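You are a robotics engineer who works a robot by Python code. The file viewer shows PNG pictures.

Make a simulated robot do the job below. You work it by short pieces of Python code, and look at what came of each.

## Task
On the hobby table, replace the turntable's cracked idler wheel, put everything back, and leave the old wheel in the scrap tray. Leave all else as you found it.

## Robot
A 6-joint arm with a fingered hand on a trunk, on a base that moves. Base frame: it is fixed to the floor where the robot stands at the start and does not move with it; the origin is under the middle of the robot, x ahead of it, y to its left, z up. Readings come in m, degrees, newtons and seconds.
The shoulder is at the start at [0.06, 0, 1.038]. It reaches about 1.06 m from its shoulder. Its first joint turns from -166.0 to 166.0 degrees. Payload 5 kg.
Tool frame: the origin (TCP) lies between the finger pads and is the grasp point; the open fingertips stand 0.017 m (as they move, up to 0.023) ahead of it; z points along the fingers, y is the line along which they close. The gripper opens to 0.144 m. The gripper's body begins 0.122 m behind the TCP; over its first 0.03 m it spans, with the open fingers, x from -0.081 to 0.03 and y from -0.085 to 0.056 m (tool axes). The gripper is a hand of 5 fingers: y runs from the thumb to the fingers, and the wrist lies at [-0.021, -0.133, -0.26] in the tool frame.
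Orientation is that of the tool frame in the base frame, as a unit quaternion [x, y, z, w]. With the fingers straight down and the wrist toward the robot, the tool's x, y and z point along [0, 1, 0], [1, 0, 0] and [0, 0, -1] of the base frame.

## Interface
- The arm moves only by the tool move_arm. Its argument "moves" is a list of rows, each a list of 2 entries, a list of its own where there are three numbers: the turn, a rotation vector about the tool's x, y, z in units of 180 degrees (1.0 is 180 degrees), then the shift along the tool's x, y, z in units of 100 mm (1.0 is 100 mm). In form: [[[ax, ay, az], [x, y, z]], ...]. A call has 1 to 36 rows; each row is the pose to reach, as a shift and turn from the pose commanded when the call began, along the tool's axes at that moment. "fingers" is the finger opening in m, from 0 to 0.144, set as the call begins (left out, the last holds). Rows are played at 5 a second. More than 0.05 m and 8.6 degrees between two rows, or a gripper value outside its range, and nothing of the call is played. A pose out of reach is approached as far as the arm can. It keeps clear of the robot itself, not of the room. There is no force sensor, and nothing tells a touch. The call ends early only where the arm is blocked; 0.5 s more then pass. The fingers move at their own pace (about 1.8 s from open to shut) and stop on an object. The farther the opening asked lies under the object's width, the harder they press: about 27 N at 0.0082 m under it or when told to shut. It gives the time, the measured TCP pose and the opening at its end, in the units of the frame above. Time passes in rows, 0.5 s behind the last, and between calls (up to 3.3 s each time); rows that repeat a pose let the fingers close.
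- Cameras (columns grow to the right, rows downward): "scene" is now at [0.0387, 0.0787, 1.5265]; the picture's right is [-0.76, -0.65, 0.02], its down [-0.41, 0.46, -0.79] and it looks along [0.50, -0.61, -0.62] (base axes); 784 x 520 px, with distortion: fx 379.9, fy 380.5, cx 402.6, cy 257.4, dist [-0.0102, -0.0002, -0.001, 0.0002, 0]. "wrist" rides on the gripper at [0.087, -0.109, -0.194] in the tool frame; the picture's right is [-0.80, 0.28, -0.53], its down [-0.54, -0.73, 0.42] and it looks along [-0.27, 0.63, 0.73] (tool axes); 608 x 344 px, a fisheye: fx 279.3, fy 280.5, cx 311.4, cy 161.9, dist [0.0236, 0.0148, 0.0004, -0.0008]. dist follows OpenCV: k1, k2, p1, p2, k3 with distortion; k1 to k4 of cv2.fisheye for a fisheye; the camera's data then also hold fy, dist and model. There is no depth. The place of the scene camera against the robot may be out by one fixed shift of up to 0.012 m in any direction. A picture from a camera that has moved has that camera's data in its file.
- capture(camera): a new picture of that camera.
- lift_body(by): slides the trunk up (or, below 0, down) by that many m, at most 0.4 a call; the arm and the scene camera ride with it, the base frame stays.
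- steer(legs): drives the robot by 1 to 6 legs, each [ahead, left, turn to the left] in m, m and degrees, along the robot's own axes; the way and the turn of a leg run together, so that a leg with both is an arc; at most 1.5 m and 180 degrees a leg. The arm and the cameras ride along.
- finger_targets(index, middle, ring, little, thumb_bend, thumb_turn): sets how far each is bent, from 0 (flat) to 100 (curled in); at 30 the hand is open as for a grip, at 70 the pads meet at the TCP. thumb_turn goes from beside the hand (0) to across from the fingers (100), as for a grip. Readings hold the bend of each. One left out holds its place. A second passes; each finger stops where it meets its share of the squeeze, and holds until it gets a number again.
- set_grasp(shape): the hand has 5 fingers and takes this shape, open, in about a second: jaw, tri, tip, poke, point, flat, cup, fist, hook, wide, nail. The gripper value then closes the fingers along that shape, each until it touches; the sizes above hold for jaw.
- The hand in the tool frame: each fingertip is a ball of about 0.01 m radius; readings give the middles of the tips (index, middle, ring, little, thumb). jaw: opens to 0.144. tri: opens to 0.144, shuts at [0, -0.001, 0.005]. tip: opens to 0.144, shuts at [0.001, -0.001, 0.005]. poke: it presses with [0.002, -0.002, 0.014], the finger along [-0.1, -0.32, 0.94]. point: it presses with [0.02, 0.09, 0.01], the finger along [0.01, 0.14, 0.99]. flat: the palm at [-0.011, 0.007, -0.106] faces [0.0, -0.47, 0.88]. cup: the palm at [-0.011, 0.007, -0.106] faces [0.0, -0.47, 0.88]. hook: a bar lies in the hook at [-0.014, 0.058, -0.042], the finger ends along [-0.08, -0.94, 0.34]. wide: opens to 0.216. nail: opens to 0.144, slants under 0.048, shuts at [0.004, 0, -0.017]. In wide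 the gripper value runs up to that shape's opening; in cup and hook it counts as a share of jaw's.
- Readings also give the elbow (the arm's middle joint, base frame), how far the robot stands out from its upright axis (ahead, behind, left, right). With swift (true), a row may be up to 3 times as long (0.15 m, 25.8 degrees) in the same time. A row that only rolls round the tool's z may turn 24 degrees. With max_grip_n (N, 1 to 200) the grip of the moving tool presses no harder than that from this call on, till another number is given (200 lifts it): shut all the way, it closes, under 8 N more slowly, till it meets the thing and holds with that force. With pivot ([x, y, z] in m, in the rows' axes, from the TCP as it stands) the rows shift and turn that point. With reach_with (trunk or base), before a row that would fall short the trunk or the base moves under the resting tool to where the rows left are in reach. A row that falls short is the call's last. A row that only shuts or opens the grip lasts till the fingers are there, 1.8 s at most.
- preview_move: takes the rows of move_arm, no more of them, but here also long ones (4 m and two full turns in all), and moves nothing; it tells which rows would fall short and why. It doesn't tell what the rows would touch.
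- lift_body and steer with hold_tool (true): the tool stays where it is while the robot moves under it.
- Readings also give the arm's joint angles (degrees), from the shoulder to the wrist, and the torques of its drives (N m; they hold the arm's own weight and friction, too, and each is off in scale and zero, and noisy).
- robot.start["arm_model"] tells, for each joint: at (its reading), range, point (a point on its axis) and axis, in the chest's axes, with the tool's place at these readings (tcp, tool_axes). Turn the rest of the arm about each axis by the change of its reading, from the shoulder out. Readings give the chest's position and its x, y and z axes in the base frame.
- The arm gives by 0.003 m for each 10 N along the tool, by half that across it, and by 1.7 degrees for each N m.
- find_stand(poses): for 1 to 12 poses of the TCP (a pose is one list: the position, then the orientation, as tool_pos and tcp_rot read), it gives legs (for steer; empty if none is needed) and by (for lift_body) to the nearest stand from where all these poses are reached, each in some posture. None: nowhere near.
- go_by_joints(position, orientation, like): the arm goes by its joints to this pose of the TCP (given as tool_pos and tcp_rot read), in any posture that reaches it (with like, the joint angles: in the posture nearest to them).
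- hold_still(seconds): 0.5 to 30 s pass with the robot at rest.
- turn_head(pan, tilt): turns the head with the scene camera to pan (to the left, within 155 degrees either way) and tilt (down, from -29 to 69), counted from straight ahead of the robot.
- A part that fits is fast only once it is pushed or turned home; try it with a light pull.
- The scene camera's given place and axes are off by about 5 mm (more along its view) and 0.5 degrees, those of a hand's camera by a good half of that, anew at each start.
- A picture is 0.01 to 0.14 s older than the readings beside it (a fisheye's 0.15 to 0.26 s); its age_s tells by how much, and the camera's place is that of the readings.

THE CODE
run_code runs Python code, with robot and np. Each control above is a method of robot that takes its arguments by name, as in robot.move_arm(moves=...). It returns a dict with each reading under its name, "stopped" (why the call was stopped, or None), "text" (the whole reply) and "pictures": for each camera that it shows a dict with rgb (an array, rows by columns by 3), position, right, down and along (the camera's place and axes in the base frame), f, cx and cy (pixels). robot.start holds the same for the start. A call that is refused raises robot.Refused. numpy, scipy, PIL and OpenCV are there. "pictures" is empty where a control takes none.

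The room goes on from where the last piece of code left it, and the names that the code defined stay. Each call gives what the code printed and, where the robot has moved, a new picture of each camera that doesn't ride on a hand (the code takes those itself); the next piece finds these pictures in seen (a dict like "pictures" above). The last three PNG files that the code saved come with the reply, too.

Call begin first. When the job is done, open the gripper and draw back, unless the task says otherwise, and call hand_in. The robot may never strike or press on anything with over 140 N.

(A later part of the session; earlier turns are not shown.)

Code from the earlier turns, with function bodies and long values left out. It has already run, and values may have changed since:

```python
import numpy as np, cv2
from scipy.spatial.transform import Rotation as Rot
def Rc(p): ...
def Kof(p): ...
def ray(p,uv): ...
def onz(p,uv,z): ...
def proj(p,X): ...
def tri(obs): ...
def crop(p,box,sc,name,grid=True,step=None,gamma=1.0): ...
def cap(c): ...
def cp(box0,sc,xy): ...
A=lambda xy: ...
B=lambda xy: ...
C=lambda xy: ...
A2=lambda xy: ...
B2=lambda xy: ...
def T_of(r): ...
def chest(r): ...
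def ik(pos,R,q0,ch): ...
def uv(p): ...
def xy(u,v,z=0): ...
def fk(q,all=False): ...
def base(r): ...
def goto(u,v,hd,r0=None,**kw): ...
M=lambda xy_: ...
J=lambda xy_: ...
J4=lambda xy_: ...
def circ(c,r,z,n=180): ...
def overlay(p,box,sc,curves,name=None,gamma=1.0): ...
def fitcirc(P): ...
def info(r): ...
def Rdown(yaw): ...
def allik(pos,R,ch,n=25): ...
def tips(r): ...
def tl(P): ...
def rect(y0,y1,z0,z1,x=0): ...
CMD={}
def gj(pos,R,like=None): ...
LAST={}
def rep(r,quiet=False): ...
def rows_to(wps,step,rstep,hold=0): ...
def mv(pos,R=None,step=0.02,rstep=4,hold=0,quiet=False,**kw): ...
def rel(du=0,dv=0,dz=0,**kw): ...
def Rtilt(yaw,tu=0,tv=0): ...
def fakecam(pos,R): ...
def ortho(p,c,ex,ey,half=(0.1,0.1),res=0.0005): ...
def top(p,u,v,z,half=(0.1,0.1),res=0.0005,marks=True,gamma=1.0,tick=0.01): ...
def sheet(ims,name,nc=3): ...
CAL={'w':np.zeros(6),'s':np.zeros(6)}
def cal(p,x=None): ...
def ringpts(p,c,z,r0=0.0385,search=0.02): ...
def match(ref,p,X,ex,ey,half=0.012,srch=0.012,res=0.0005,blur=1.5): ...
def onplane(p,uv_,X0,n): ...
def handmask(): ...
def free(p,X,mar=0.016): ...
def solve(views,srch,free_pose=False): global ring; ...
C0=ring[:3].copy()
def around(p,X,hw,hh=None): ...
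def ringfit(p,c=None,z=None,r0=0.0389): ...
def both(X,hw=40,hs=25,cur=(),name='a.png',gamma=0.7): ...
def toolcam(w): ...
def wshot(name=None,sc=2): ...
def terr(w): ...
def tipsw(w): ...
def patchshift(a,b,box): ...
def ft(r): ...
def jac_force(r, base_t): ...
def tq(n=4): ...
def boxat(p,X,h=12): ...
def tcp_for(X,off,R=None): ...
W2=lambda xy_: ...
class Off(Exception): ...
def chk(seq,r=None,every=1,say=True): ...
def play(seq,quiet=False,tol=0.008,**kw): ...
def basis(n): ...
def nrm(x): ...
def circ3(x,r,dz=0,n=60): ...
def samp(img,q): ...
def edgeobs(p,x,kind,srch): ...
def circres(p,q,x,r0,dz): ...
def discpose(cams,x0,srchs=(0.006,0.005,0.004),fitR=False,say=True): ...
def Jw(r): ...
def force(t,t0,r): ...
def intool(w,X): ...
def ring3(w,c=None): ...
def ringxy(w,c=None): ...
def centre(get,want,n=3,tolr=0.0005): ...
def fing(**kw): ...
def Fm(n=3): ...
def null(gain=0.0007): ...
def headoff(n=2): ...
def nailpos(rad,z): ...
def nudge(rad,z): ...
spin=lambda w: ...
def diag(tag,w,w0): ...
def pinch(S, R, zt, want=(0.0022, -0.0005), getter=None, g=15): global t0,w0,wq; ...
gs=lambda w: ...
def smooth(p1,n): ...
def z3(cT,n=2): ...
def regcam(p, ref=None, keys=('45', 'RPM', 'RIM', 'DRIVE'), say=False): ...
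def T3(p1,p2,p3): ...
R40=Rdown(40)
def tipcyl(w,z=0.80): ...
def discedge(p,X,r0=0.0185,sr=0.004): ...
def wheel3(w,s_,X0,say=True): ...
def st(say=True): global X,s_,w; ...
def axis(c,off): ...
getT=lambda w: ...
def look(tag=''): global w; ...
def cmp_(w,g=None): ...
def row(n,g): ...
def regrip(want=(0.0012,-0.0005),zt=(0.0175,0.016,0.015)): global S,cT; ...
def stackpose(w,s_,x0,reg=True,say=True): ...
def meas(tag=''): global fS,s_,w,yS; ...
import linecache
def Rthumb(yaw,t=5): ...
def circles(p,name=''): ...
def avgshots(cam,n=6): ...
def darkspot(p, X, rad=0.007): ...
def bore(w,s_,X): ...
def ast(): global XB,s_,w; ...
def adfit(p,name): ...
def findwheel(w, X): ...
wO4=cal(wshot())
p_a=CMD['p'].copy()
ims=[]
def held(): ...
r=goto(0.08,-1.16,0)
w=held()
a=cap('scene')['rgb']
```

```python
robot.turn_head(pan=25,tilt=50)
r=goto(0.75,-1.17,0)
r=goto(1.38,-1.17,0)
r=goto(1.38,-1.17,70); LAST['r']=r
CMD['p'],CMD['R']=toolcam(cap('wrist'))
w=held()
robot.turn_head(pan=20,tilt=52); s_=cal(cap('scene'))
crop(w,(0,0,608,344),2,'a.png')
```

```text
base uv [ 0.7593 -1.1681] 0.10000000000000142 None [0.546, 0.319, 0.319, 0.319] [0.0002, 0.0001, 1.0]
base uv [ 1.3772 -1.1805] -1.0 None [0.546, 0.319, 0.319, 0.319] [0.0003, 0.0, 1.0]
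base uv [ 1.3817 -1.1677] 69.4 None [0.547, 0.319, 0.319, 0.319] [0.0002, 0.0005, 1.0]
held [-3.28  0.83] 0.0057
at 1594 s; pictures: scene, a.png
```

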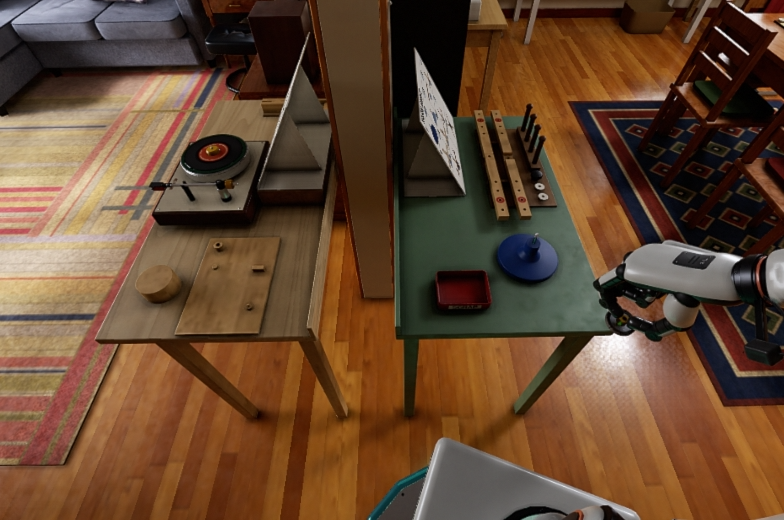

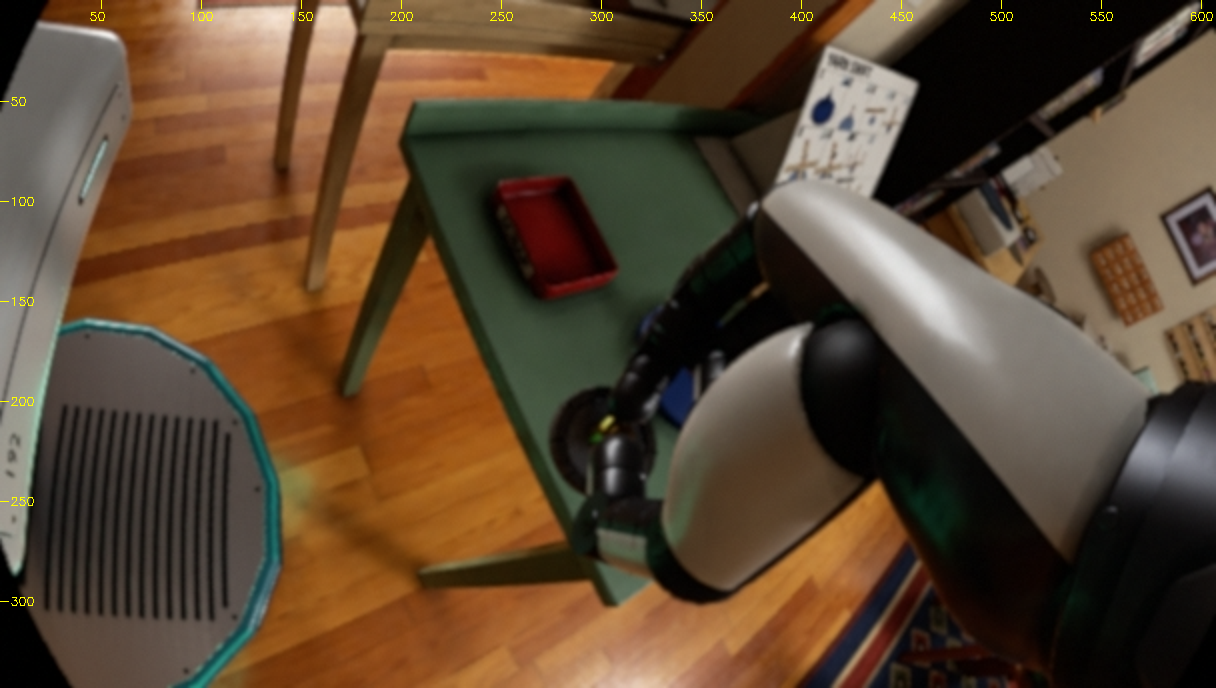

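```python
wT1=w; sT1=s_
sheet([crop(w,(230,70,320,160),8,None,gamma=0.6),crop(s_,(420,250,510,340),8,None,gamma=0.6)],'a.png',2)
```

```text
at 1594 s; pictures: a.png
```

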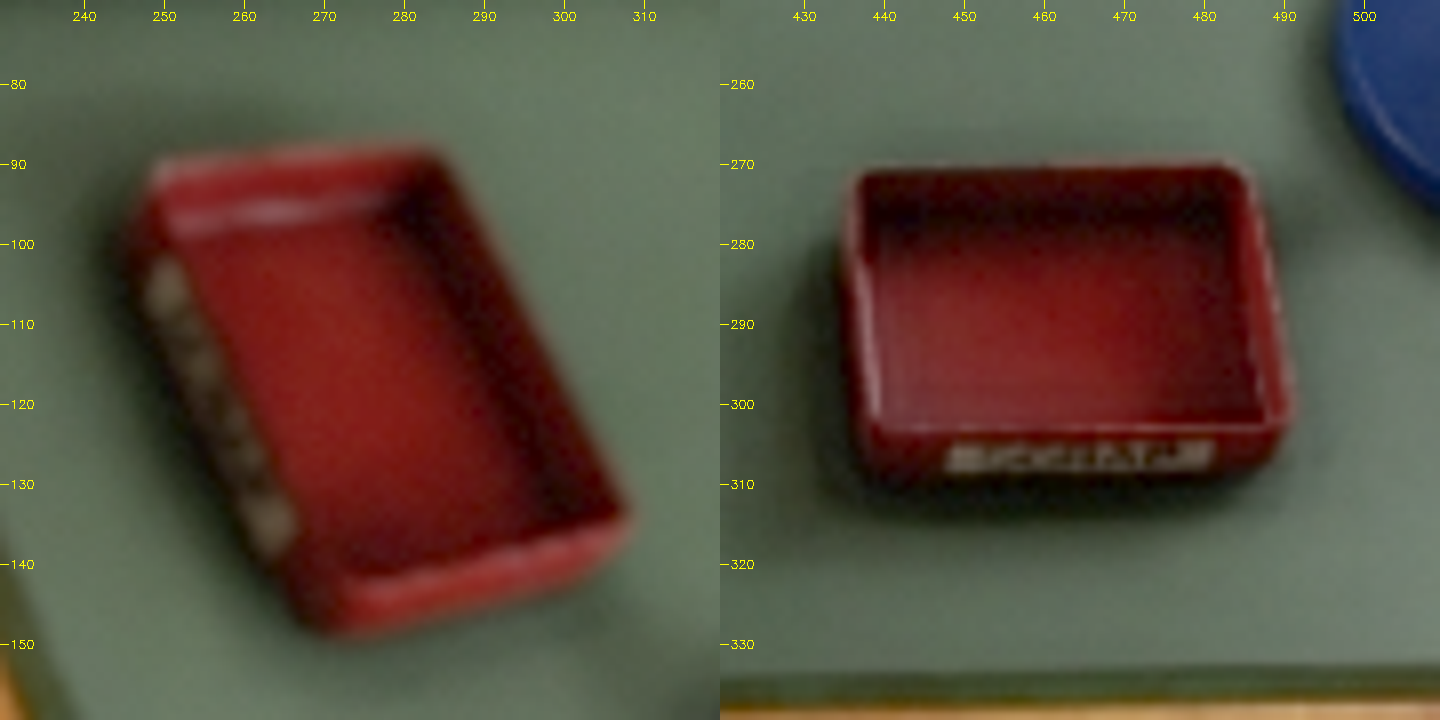

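```python
CR=[]
for n,a_,b_ in (('NL',(248.5,90),(437.5,303.5)),('FL',(284.5,88),(435.5,271)),('FR',(309,134.5),(486,269.5)),('NR',(270,144),(491.5,302.5)),('floorFL',(279,96),(438.5,280))):
    X,er=tri([(wT1,a_),(sT1,b_)]); print(n,uv(X).round(4),er); CR.append(X)
TC=np.mean(CR[:4],0); print('centre',uv(TC),'sides',[round(float(np.linalg.norm(CR[i]-CR[(i+1)%4])),4) for i in range(4)])
X,er=tri([(wT1,(201.5,73)),(sT1,(402,334))]); print('table corner',uv(X),er)
r=robot.hold_still(seconds=0.5)
for yaw in (100,120,140,160,180):
    q_,er=ik(np.r_[TC[:2],0.80],Rdown(yaw),r['joint angles'],chest(r)); print(yaw,q_.round(0),round(er,4))
y_=uv(CMD['R'].apply([0,1,0])); print('yaw now',np.degrees(np.arctan2(y_[1],y_[0])),uv(CMD['p']))
```

```text
NL [ 1.2929 -0.5938  0.7936] [[-1.8, 0.5], [0.2, -1.6]]
FL [ 1.2937 -0.4948  0.7922] [[-1.5, 0.3], [0.3, -1.3]]
FR [ 1.4249 -0.4981  0.8012] [[-1.1, 0.2], [0.3, -0.9]]
NR [ 1.4254 -0.5972  0.7964] [[-0.1, 0.0], [0.0, -0.1]]
floorFL [ 1.3028 -0.5076  0.7732] [[-2.5, 0.5], [0.5, -2.2]]
centre [ 1.3592 -0.546   0.7958] sides [0.099, 0.1315, 0.0992, 0.1325]
table corner [ 1.2044 -0.6602  0.7524] [[-0.0, -0.0], [0.0, 0.0]]
100 [ -20.   37.    0.  120.  151.   17. -169.] 0.0
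120 [ -15.   39.    0.  116.  100.   25. -143.] 0.0
140 [ -12.   42.    0.  108.   68.   37. -137.] 0.0
160 [ -11.   47.    0.   99.   45.   51. -140.] 0.0
180 [ -12.   52.    0.   88.   28.   66. -149.] 0.0
yaw now 129.1461338508113 [ 1.5901 -0.7617  1.0285]
at 1594 s; pictures: scene
```

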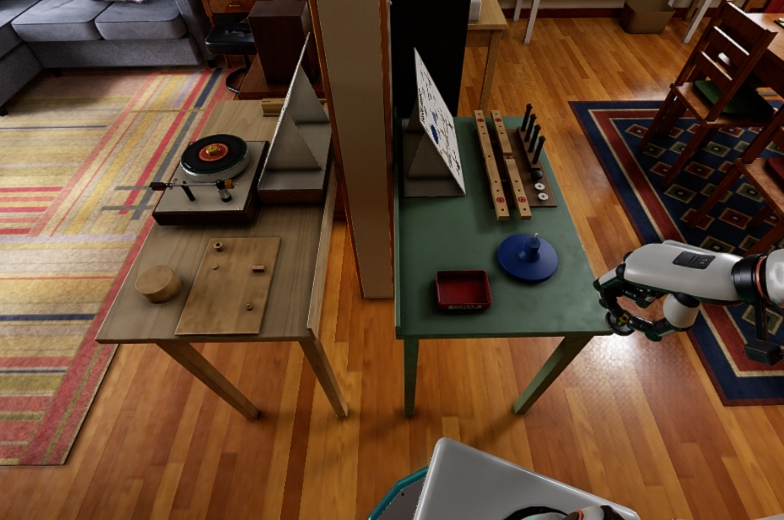

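```python
RT=Rdown(150)
mv(np.r_[(TC+xy(0.03,-0.03,0))[:2],1.0],RT,quiet=True)
r=mv(np.r_[TC[:2],0.87],RT,step=0.012,hold=2); robot.hold_still(seconds=0.5)
wT2=cal(wshot()); sT2=cal(cap('scene'))
rim=np.array([CR[i]*(1-t)+CR[(i+1)%4]*t for i in range(4) for t in np.linspace(0,1,12)])
sheet([overlay(wT2,(190,130,370,310),4,[rim],gamma=0.6),overlay(sT2,(415,235,535,355),6,[rim],gamma=0.6)],'a.png',2)
```

```text
t 1600.9 uv [ 1.3579 -0.5451  0.8722] err mm [-1.3  0.9  2.2] deg [ 0.    0.   -0.08] w 0.0057 stop None q [-11.5, 35.1, 0.0, 106.0, 47.2, 47.5, -129.1]
Traceback (most recent call last):
  File "code163", line 4, in <module>
    wT2=cal(wshot()); sT2=cal(cap('scene'))
            ~~~~~^^
  File "code37", line 6, in wshot
    w=cap('wrist'); w['r']=LAST['r']; w['cmd']=(CMD['p'].copy(),CMD['R']); w['tool']=toolcam(w)
                                                                                     ~~~~~~~^^^
  File "code37", line 4, in toolcam
    R=Rot.from_matrix(Rc(w)@CR.T); return w['position']-R.apply(CP),R
                            ^^^^
AttributeError: 'list' object has no attribute 'T'
at 1601 s; pictures: scene
```

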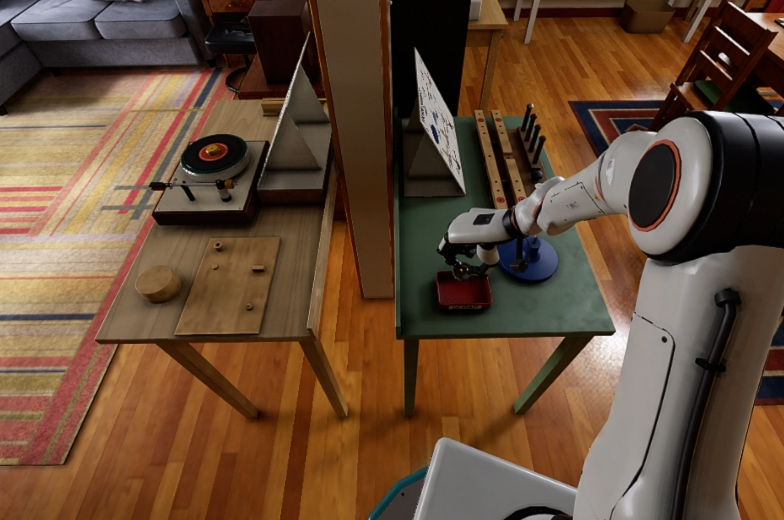

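```python
TRIM=CR
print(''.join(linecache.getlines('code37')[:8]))
# undo the calibration on a stored picture, then CR = tool^-1 * camera
Rraw=Rc(wT1)@Rot.from_rotvec(CAL['w'][3:6]).as_matrix().T
CR=wT1['tool'][1].as_matrix().T@Rraw; print(CR.round(3))
wT2=cal(wshot()); sT2=cal(cap('scene')); print(uv(wT2['tool'][0]),uv(CMD['p']),np.degrees((wT2['tool'][1]*CMD['R'].inv()).magnitude()))
rim=np.array([TRIM[i]*(1-t)+TRIM[(i+1)%4]*t for i in range(4) for t in np.linspace(0,1,12)])
sheet([overlay(wT2,(190,130,370,310),4,[rim],gamma=0.6),overlay(sT2,(415,235,535,355),6,[rim],gamma=0.6)],'a.png',2)
```

```text
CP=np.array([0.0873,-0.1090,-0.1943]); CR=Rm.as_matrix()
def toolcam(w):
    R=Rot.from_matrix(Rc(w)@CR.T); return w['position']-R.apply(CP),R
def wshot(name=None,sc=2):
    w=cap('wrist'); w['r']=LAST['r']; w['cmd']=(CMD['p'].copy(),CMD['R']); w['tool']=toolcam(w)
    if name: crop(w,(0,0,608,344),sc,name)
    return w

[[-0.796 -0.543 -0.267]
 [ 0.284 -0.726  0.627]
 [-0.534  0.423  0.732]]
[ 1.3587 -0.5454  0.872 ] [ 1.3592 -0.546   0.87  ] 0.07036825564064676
at 1601 s; pictures: a.png
```

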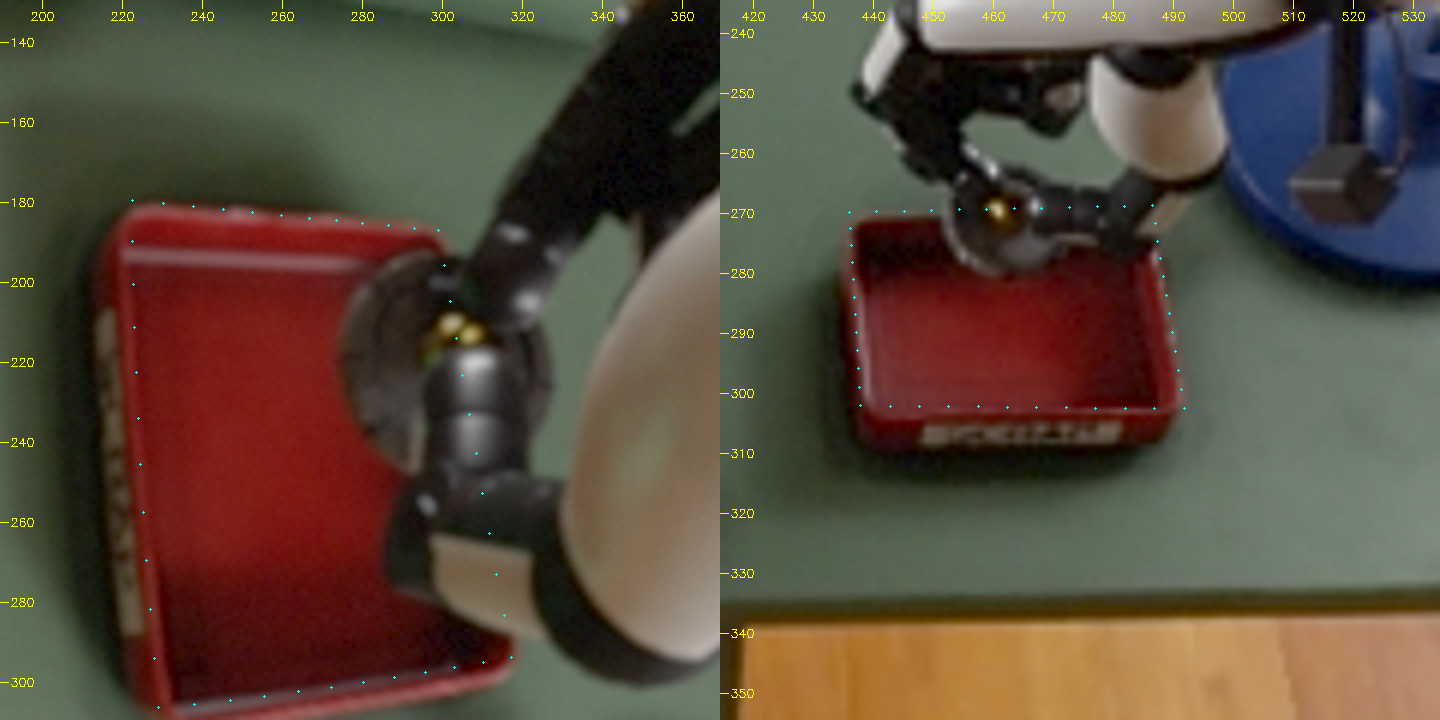

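```python
pD=tcp_for(TC,[0.003,-0.002,0],RT)
mv(np.r_[pD[:2],0.82],step=0.008,quiet=True); mv(np.r_[pD[:2],0.80],step=0.005,hold=1,quiet=True); t0=tq(4); wD0=cal(wshot())
for z in np.arange(0.796,0.755,-0.002):
    mv(np.r_[pD[:2],z],step=0.003,quiet=True); F=Fm(1); w=cal(wshot()); print(round(z,4),F.round(1),patchshift(wD0,w,(278,200,305,232)),w['r']['width'])
    if np.linalg.norm(F)>1.5: break
s_=cal(cap('scene'))
sheet([overlay(w,(200,110,380,290),4,[rim],gamma=0.6),overlay(s_,(415,235,535,355),6,[rim],gamma=0.6)],'a.png',2)
```

```text
0.796 [ 0.1  0.3 -0.2] [-0.05  0.02] 0.0059
0.794 [-0.2  0.  -0.7] [-0.04  0.02] 0.0059
0.792 [-0.6  1.2  1.6] [-0.02  0.03] 0.0062
at 1611 s; pictures: scene, a.png
```

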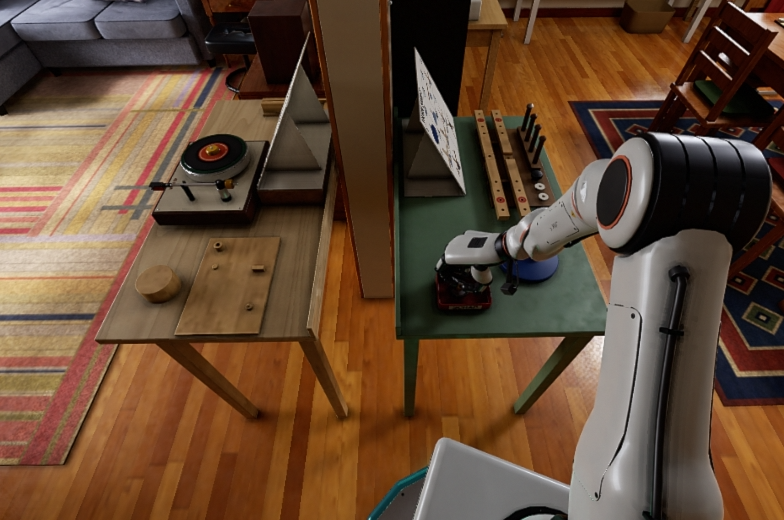

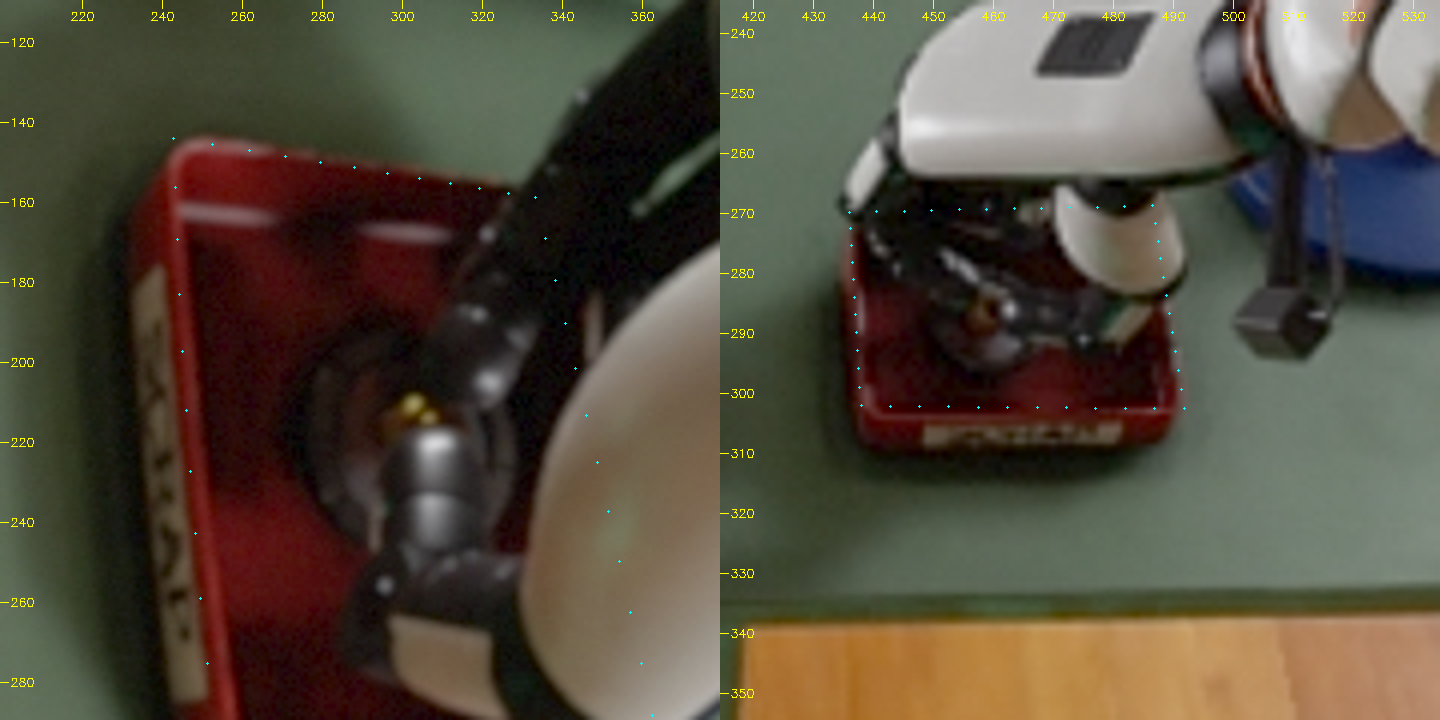

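```python
print(Fm(4).round(1))
for z in np.arange(0.790,0.755,-0.002):
    mv(np.r_[pD[:2],z],step=0.003,quiet=True); F=Fm(3); w=cal(wshot()); print(round(z,4),F.round(1),patchshift(wD0,w,(278,200,305,232)),w['r']['width'],round(w['tool'][0][2],4))
    if np.linalg.norm(F)>2.2: break
s_=cal(cap('scene'))
sheet([overlay(w,(200,110,380,290),4,[rim],gamma=0.6),overlay(s_,(415,235,535,355),6,[rim],gamma=0.6)],'a.png',2)
```

```text
[-0.5  0.9  1.4]
0.79 [-0.5  0.5  2.4] [ 0.62 -0.51] 0.0071 0.7908
at 1616 s; pictures: scene, a.png
```

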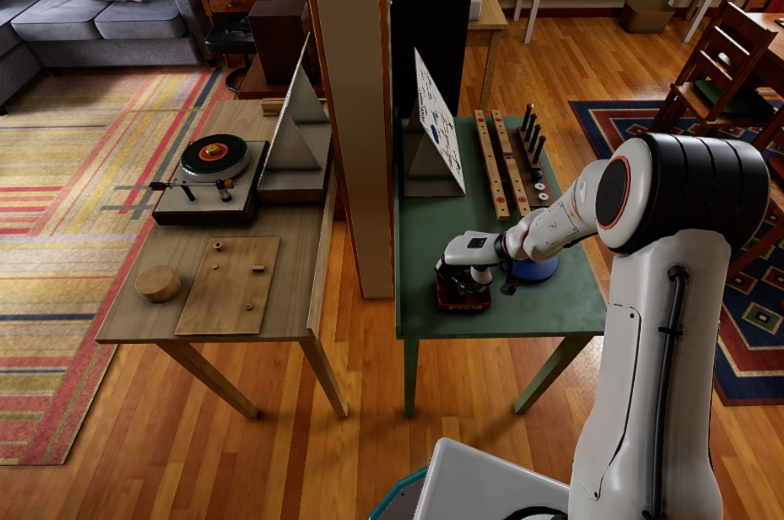

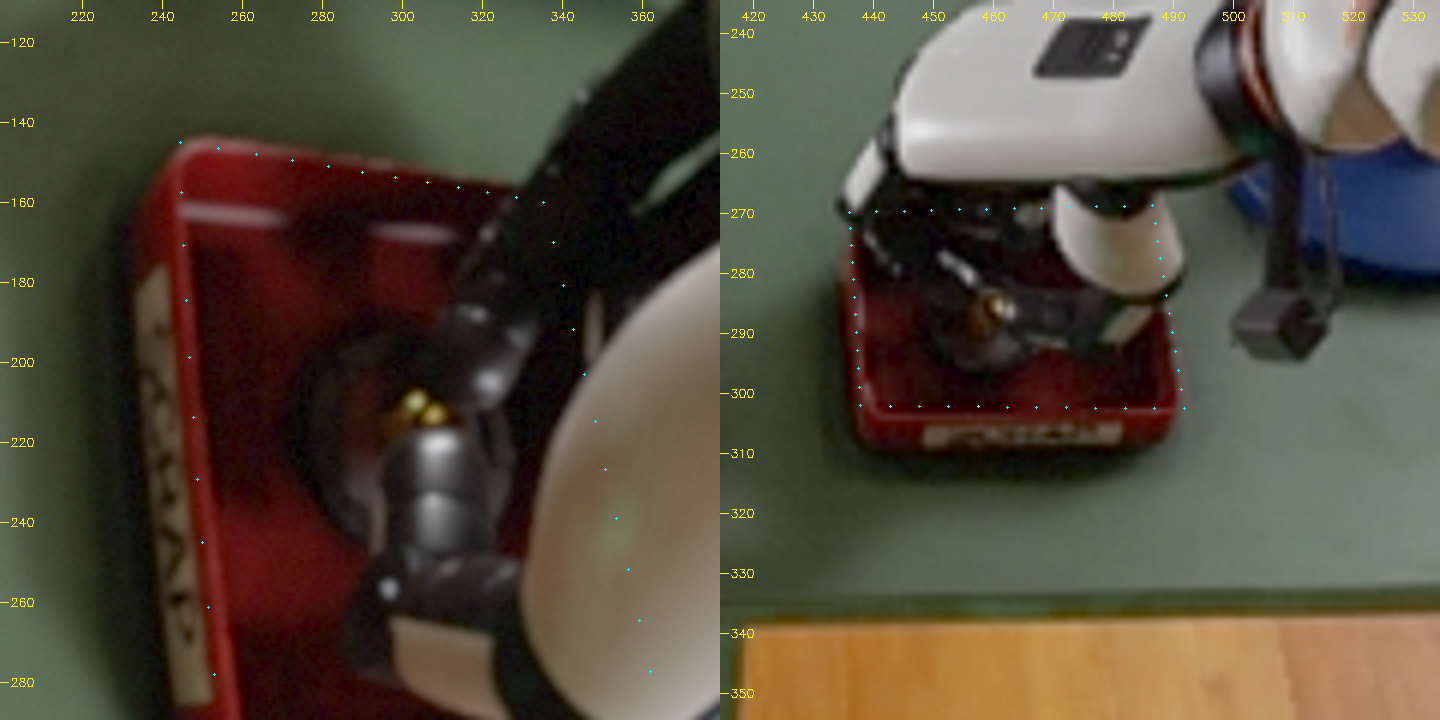

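```python
wD1=w; sD1=s_
mv(np.r_[pD[:2],0.793],step=0.002,quiet=True)
for n,a_,b_,c_ in (('label top L',(219.5,207),(240,176.5),(448.3,305.2)),('label bot L',(214,208.5),(233,181),(447.8,308.8)),('label top R',(225.5,288),(251.5,284.5),(481.3,305)),('label bot R',(220,287.5),(244,285),(480.8,308.3)),('rim NL',(221,179.5),(241.5,143),(437.5,303.3))):
    X,er=tri([(wT2,a_),(wD1,b_),(sT2,c_)]); X2,er2=tri([(wT2,a_),(wD1,b_)]); print(n,uv(X).round(4),er,uv(X2).round(4))
X,er=tri([(wD1,(305.5,211)),(sD1,(460,286))]); print('hub',uv(X),er,(intool(wD1,X)*1000).round(1))
sheet([crop(wD1,(255,165,355,265),7,None,gamma=0.45),crop(sD1,(430,260,500,330),10,None,gamma=0.45)],'a.png',2)
crop(wD1,(0,0,608,344),2,'b.png',gamma=0.7)
```

```text
label top L [ 1.3195 -0.5957  0.7832] [[-0.4, -1.4], [-0.4, 1.9], [-0.0, -0.3]] [ 1.326  -0.601   0.8005]
label bot L [ 1.3187 -0.5988  0.7716] [[-0.2, -0.6], [-1.2, 1.4], [-0.2, -0.5]] [ 1.3242 -0.6028  0.7872]
label top R [ 1.4057 -0.5899  0.7712] [[1.4, -1.3], [-1.4, 0.5], [0.4, 0.2]] [ 1.4067 -0.6002  0.801 ]
label bot R [ 1.4052 -0.5932  0.7613] [[1.5, -0.7], [-2.0, 0.3], [0.3, -0.0]] [ 1.4063 -0.6049  0.7988]
rim NL [ 1.2918 -0.5959  0.7924] [[-0.7, -0.7], [0.1, 1.1], [-0.0, -0.3]] [ 1.2949 -0.5977  0.7986]
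hub [ 1.3513 -0.5481  0.7995] [[-2.4, 0.3], [0.0, -0.8]] [ 9.1  1.4 -8.6]
at 1617 s; pictures: scene, a.png, b.png
```

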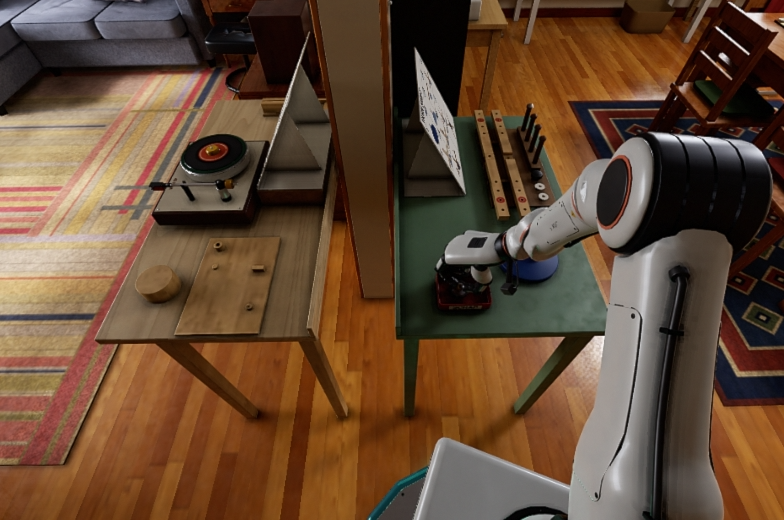

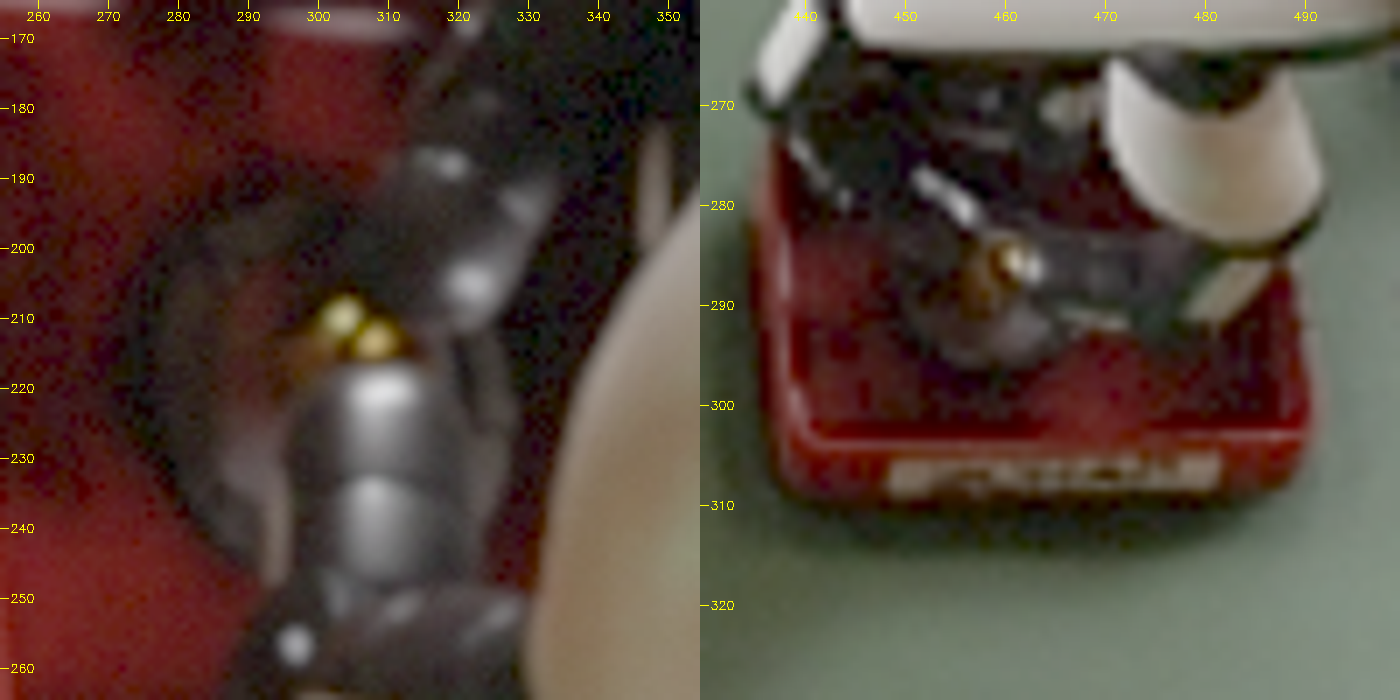

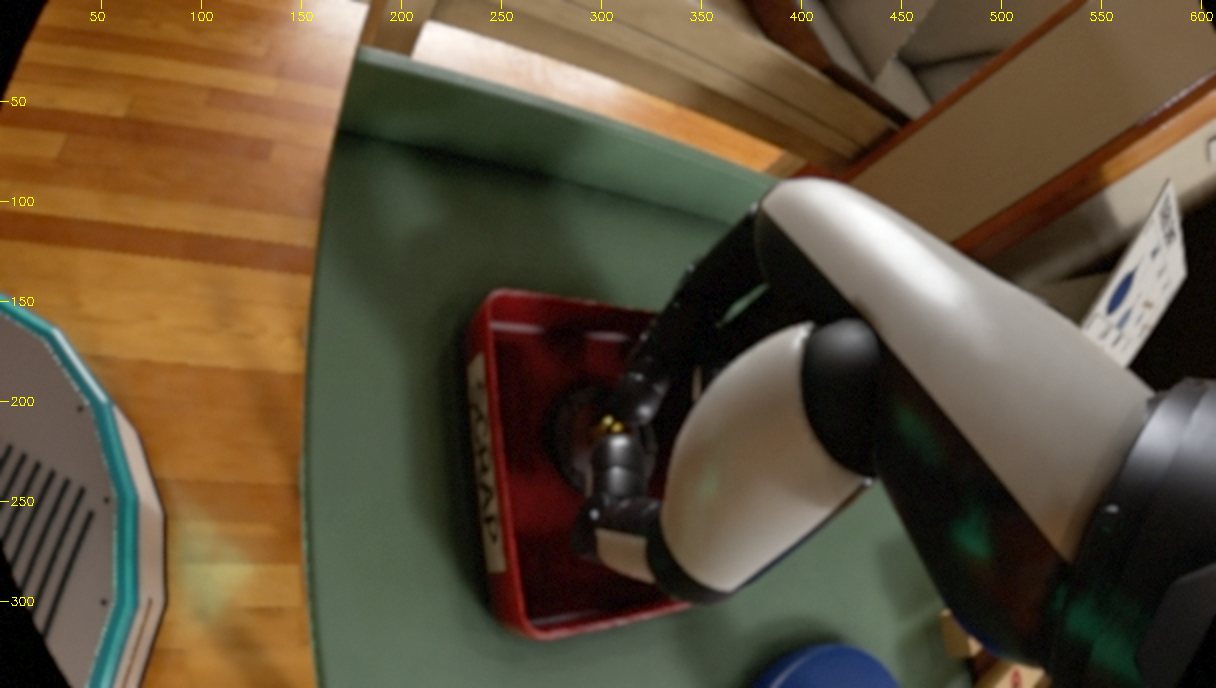

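```python
mv(np.r_[pD[:2],0.792],step=0.002,quiet=True)
r=mv(CMD['p'],hold=5,fingers=0.02,quiet=True); print(r['width'],Fm(2).round(1))
mv(np.r_[pD[:2],0.815],step=0.004,quiet=True)
mv(np.r_[pD[:2],0.90],step=0.012,hold=2,quiet=True); robot.hold_still(seconds=1)
w=cal(wshot()); s_=cal(cap('scene'))
sheet([overlay(w,(180,140,360,320),4,[],gamma=0.55),overlay(s_,(415,235,535,355),6,[rim],gamma=0.55)],'a.png',2)
```

```text
0.02 [0.1 0.2 0.3]
at 1626 s; pictures: scene, a.png
```

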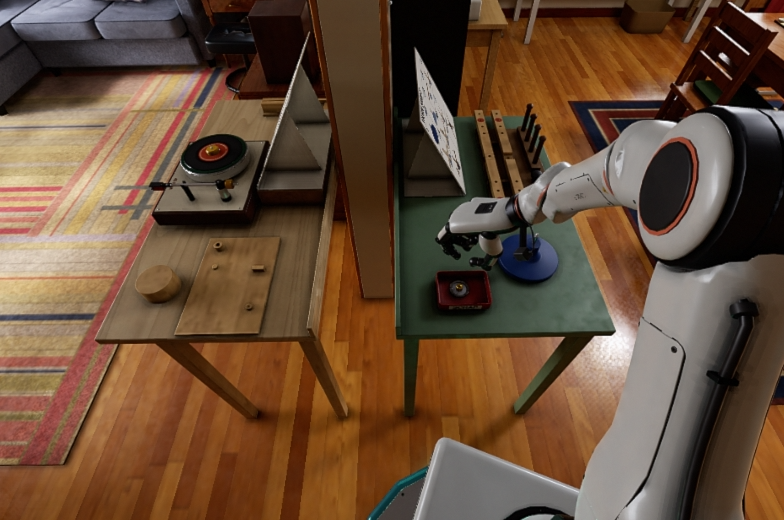

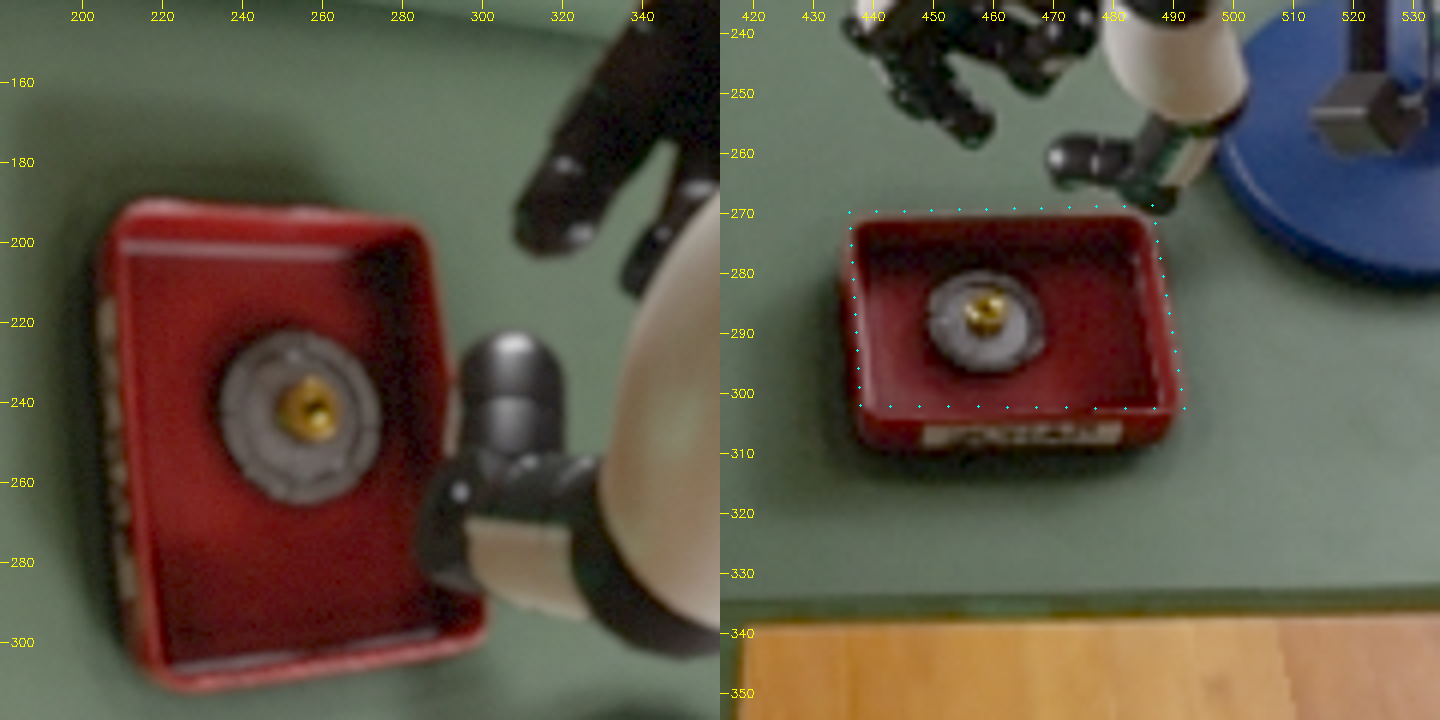

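```python
mv(np.r_[pD[:2],1.02],step=0.015,quiet=True)
mv(xy(1.56,-0.77,1.06),Rdown(130),quiet=True)
robot.set_grasp(shape='jaw'); r=mv(CMD['p'],hold=6,fingers=0.14,max_grip_n=200)
robot.hold_still(seconds=8)
sE=cal(cap('scene'))
robot.turn_head(pan=45,tilt=38); sF=avgshots('scene')
c=proj(sF,C0+xy(0,-0.05,-0.01)); print(c)
sheet([crop(sF,(int(c[0])-75,int(c[1])-60,int(c[0])+75,int(c[1])+60),5,None,gamma=0.7),crop(sE,(420,215,570,335),5,None,gamma=0.7)],'a.png',2)
```

```text
t 1634.3 uv [ 1.5593 -0.7703  1.06  ] err mm [-0.7 -0.3  0. ] deg [0.09 0.31 0.18] w 0.1375 stop None q [25.2, -6.1, 0.0, 130.2, 23.4, 72.2, -129.3]
[374.5982 239.3663]
at 1644 s; pictures: scene, a.png
```

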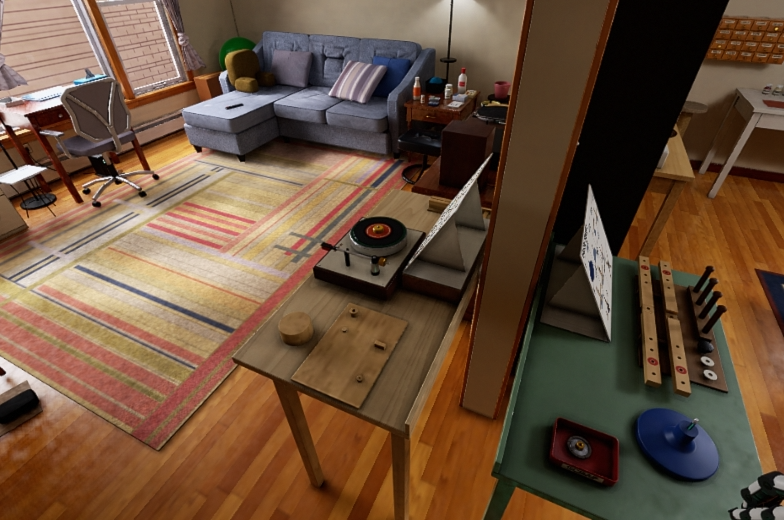

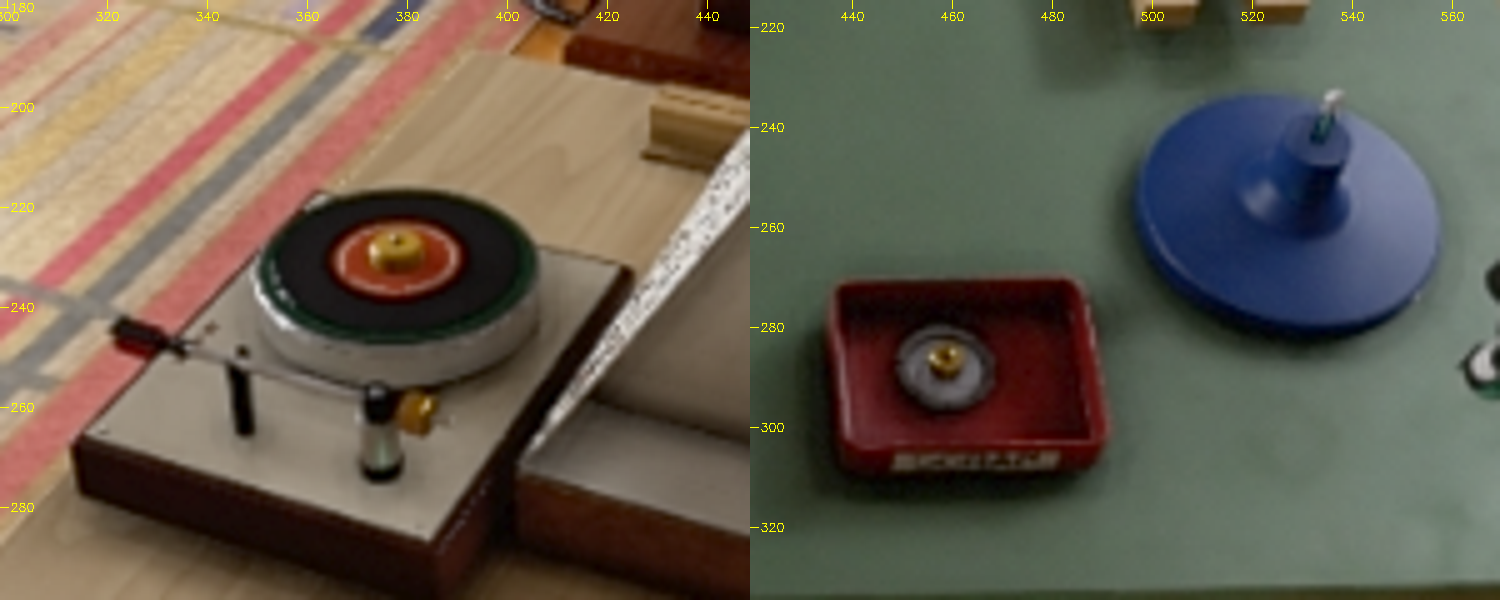

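Request:
hand_in()

```text
Handed in.
```

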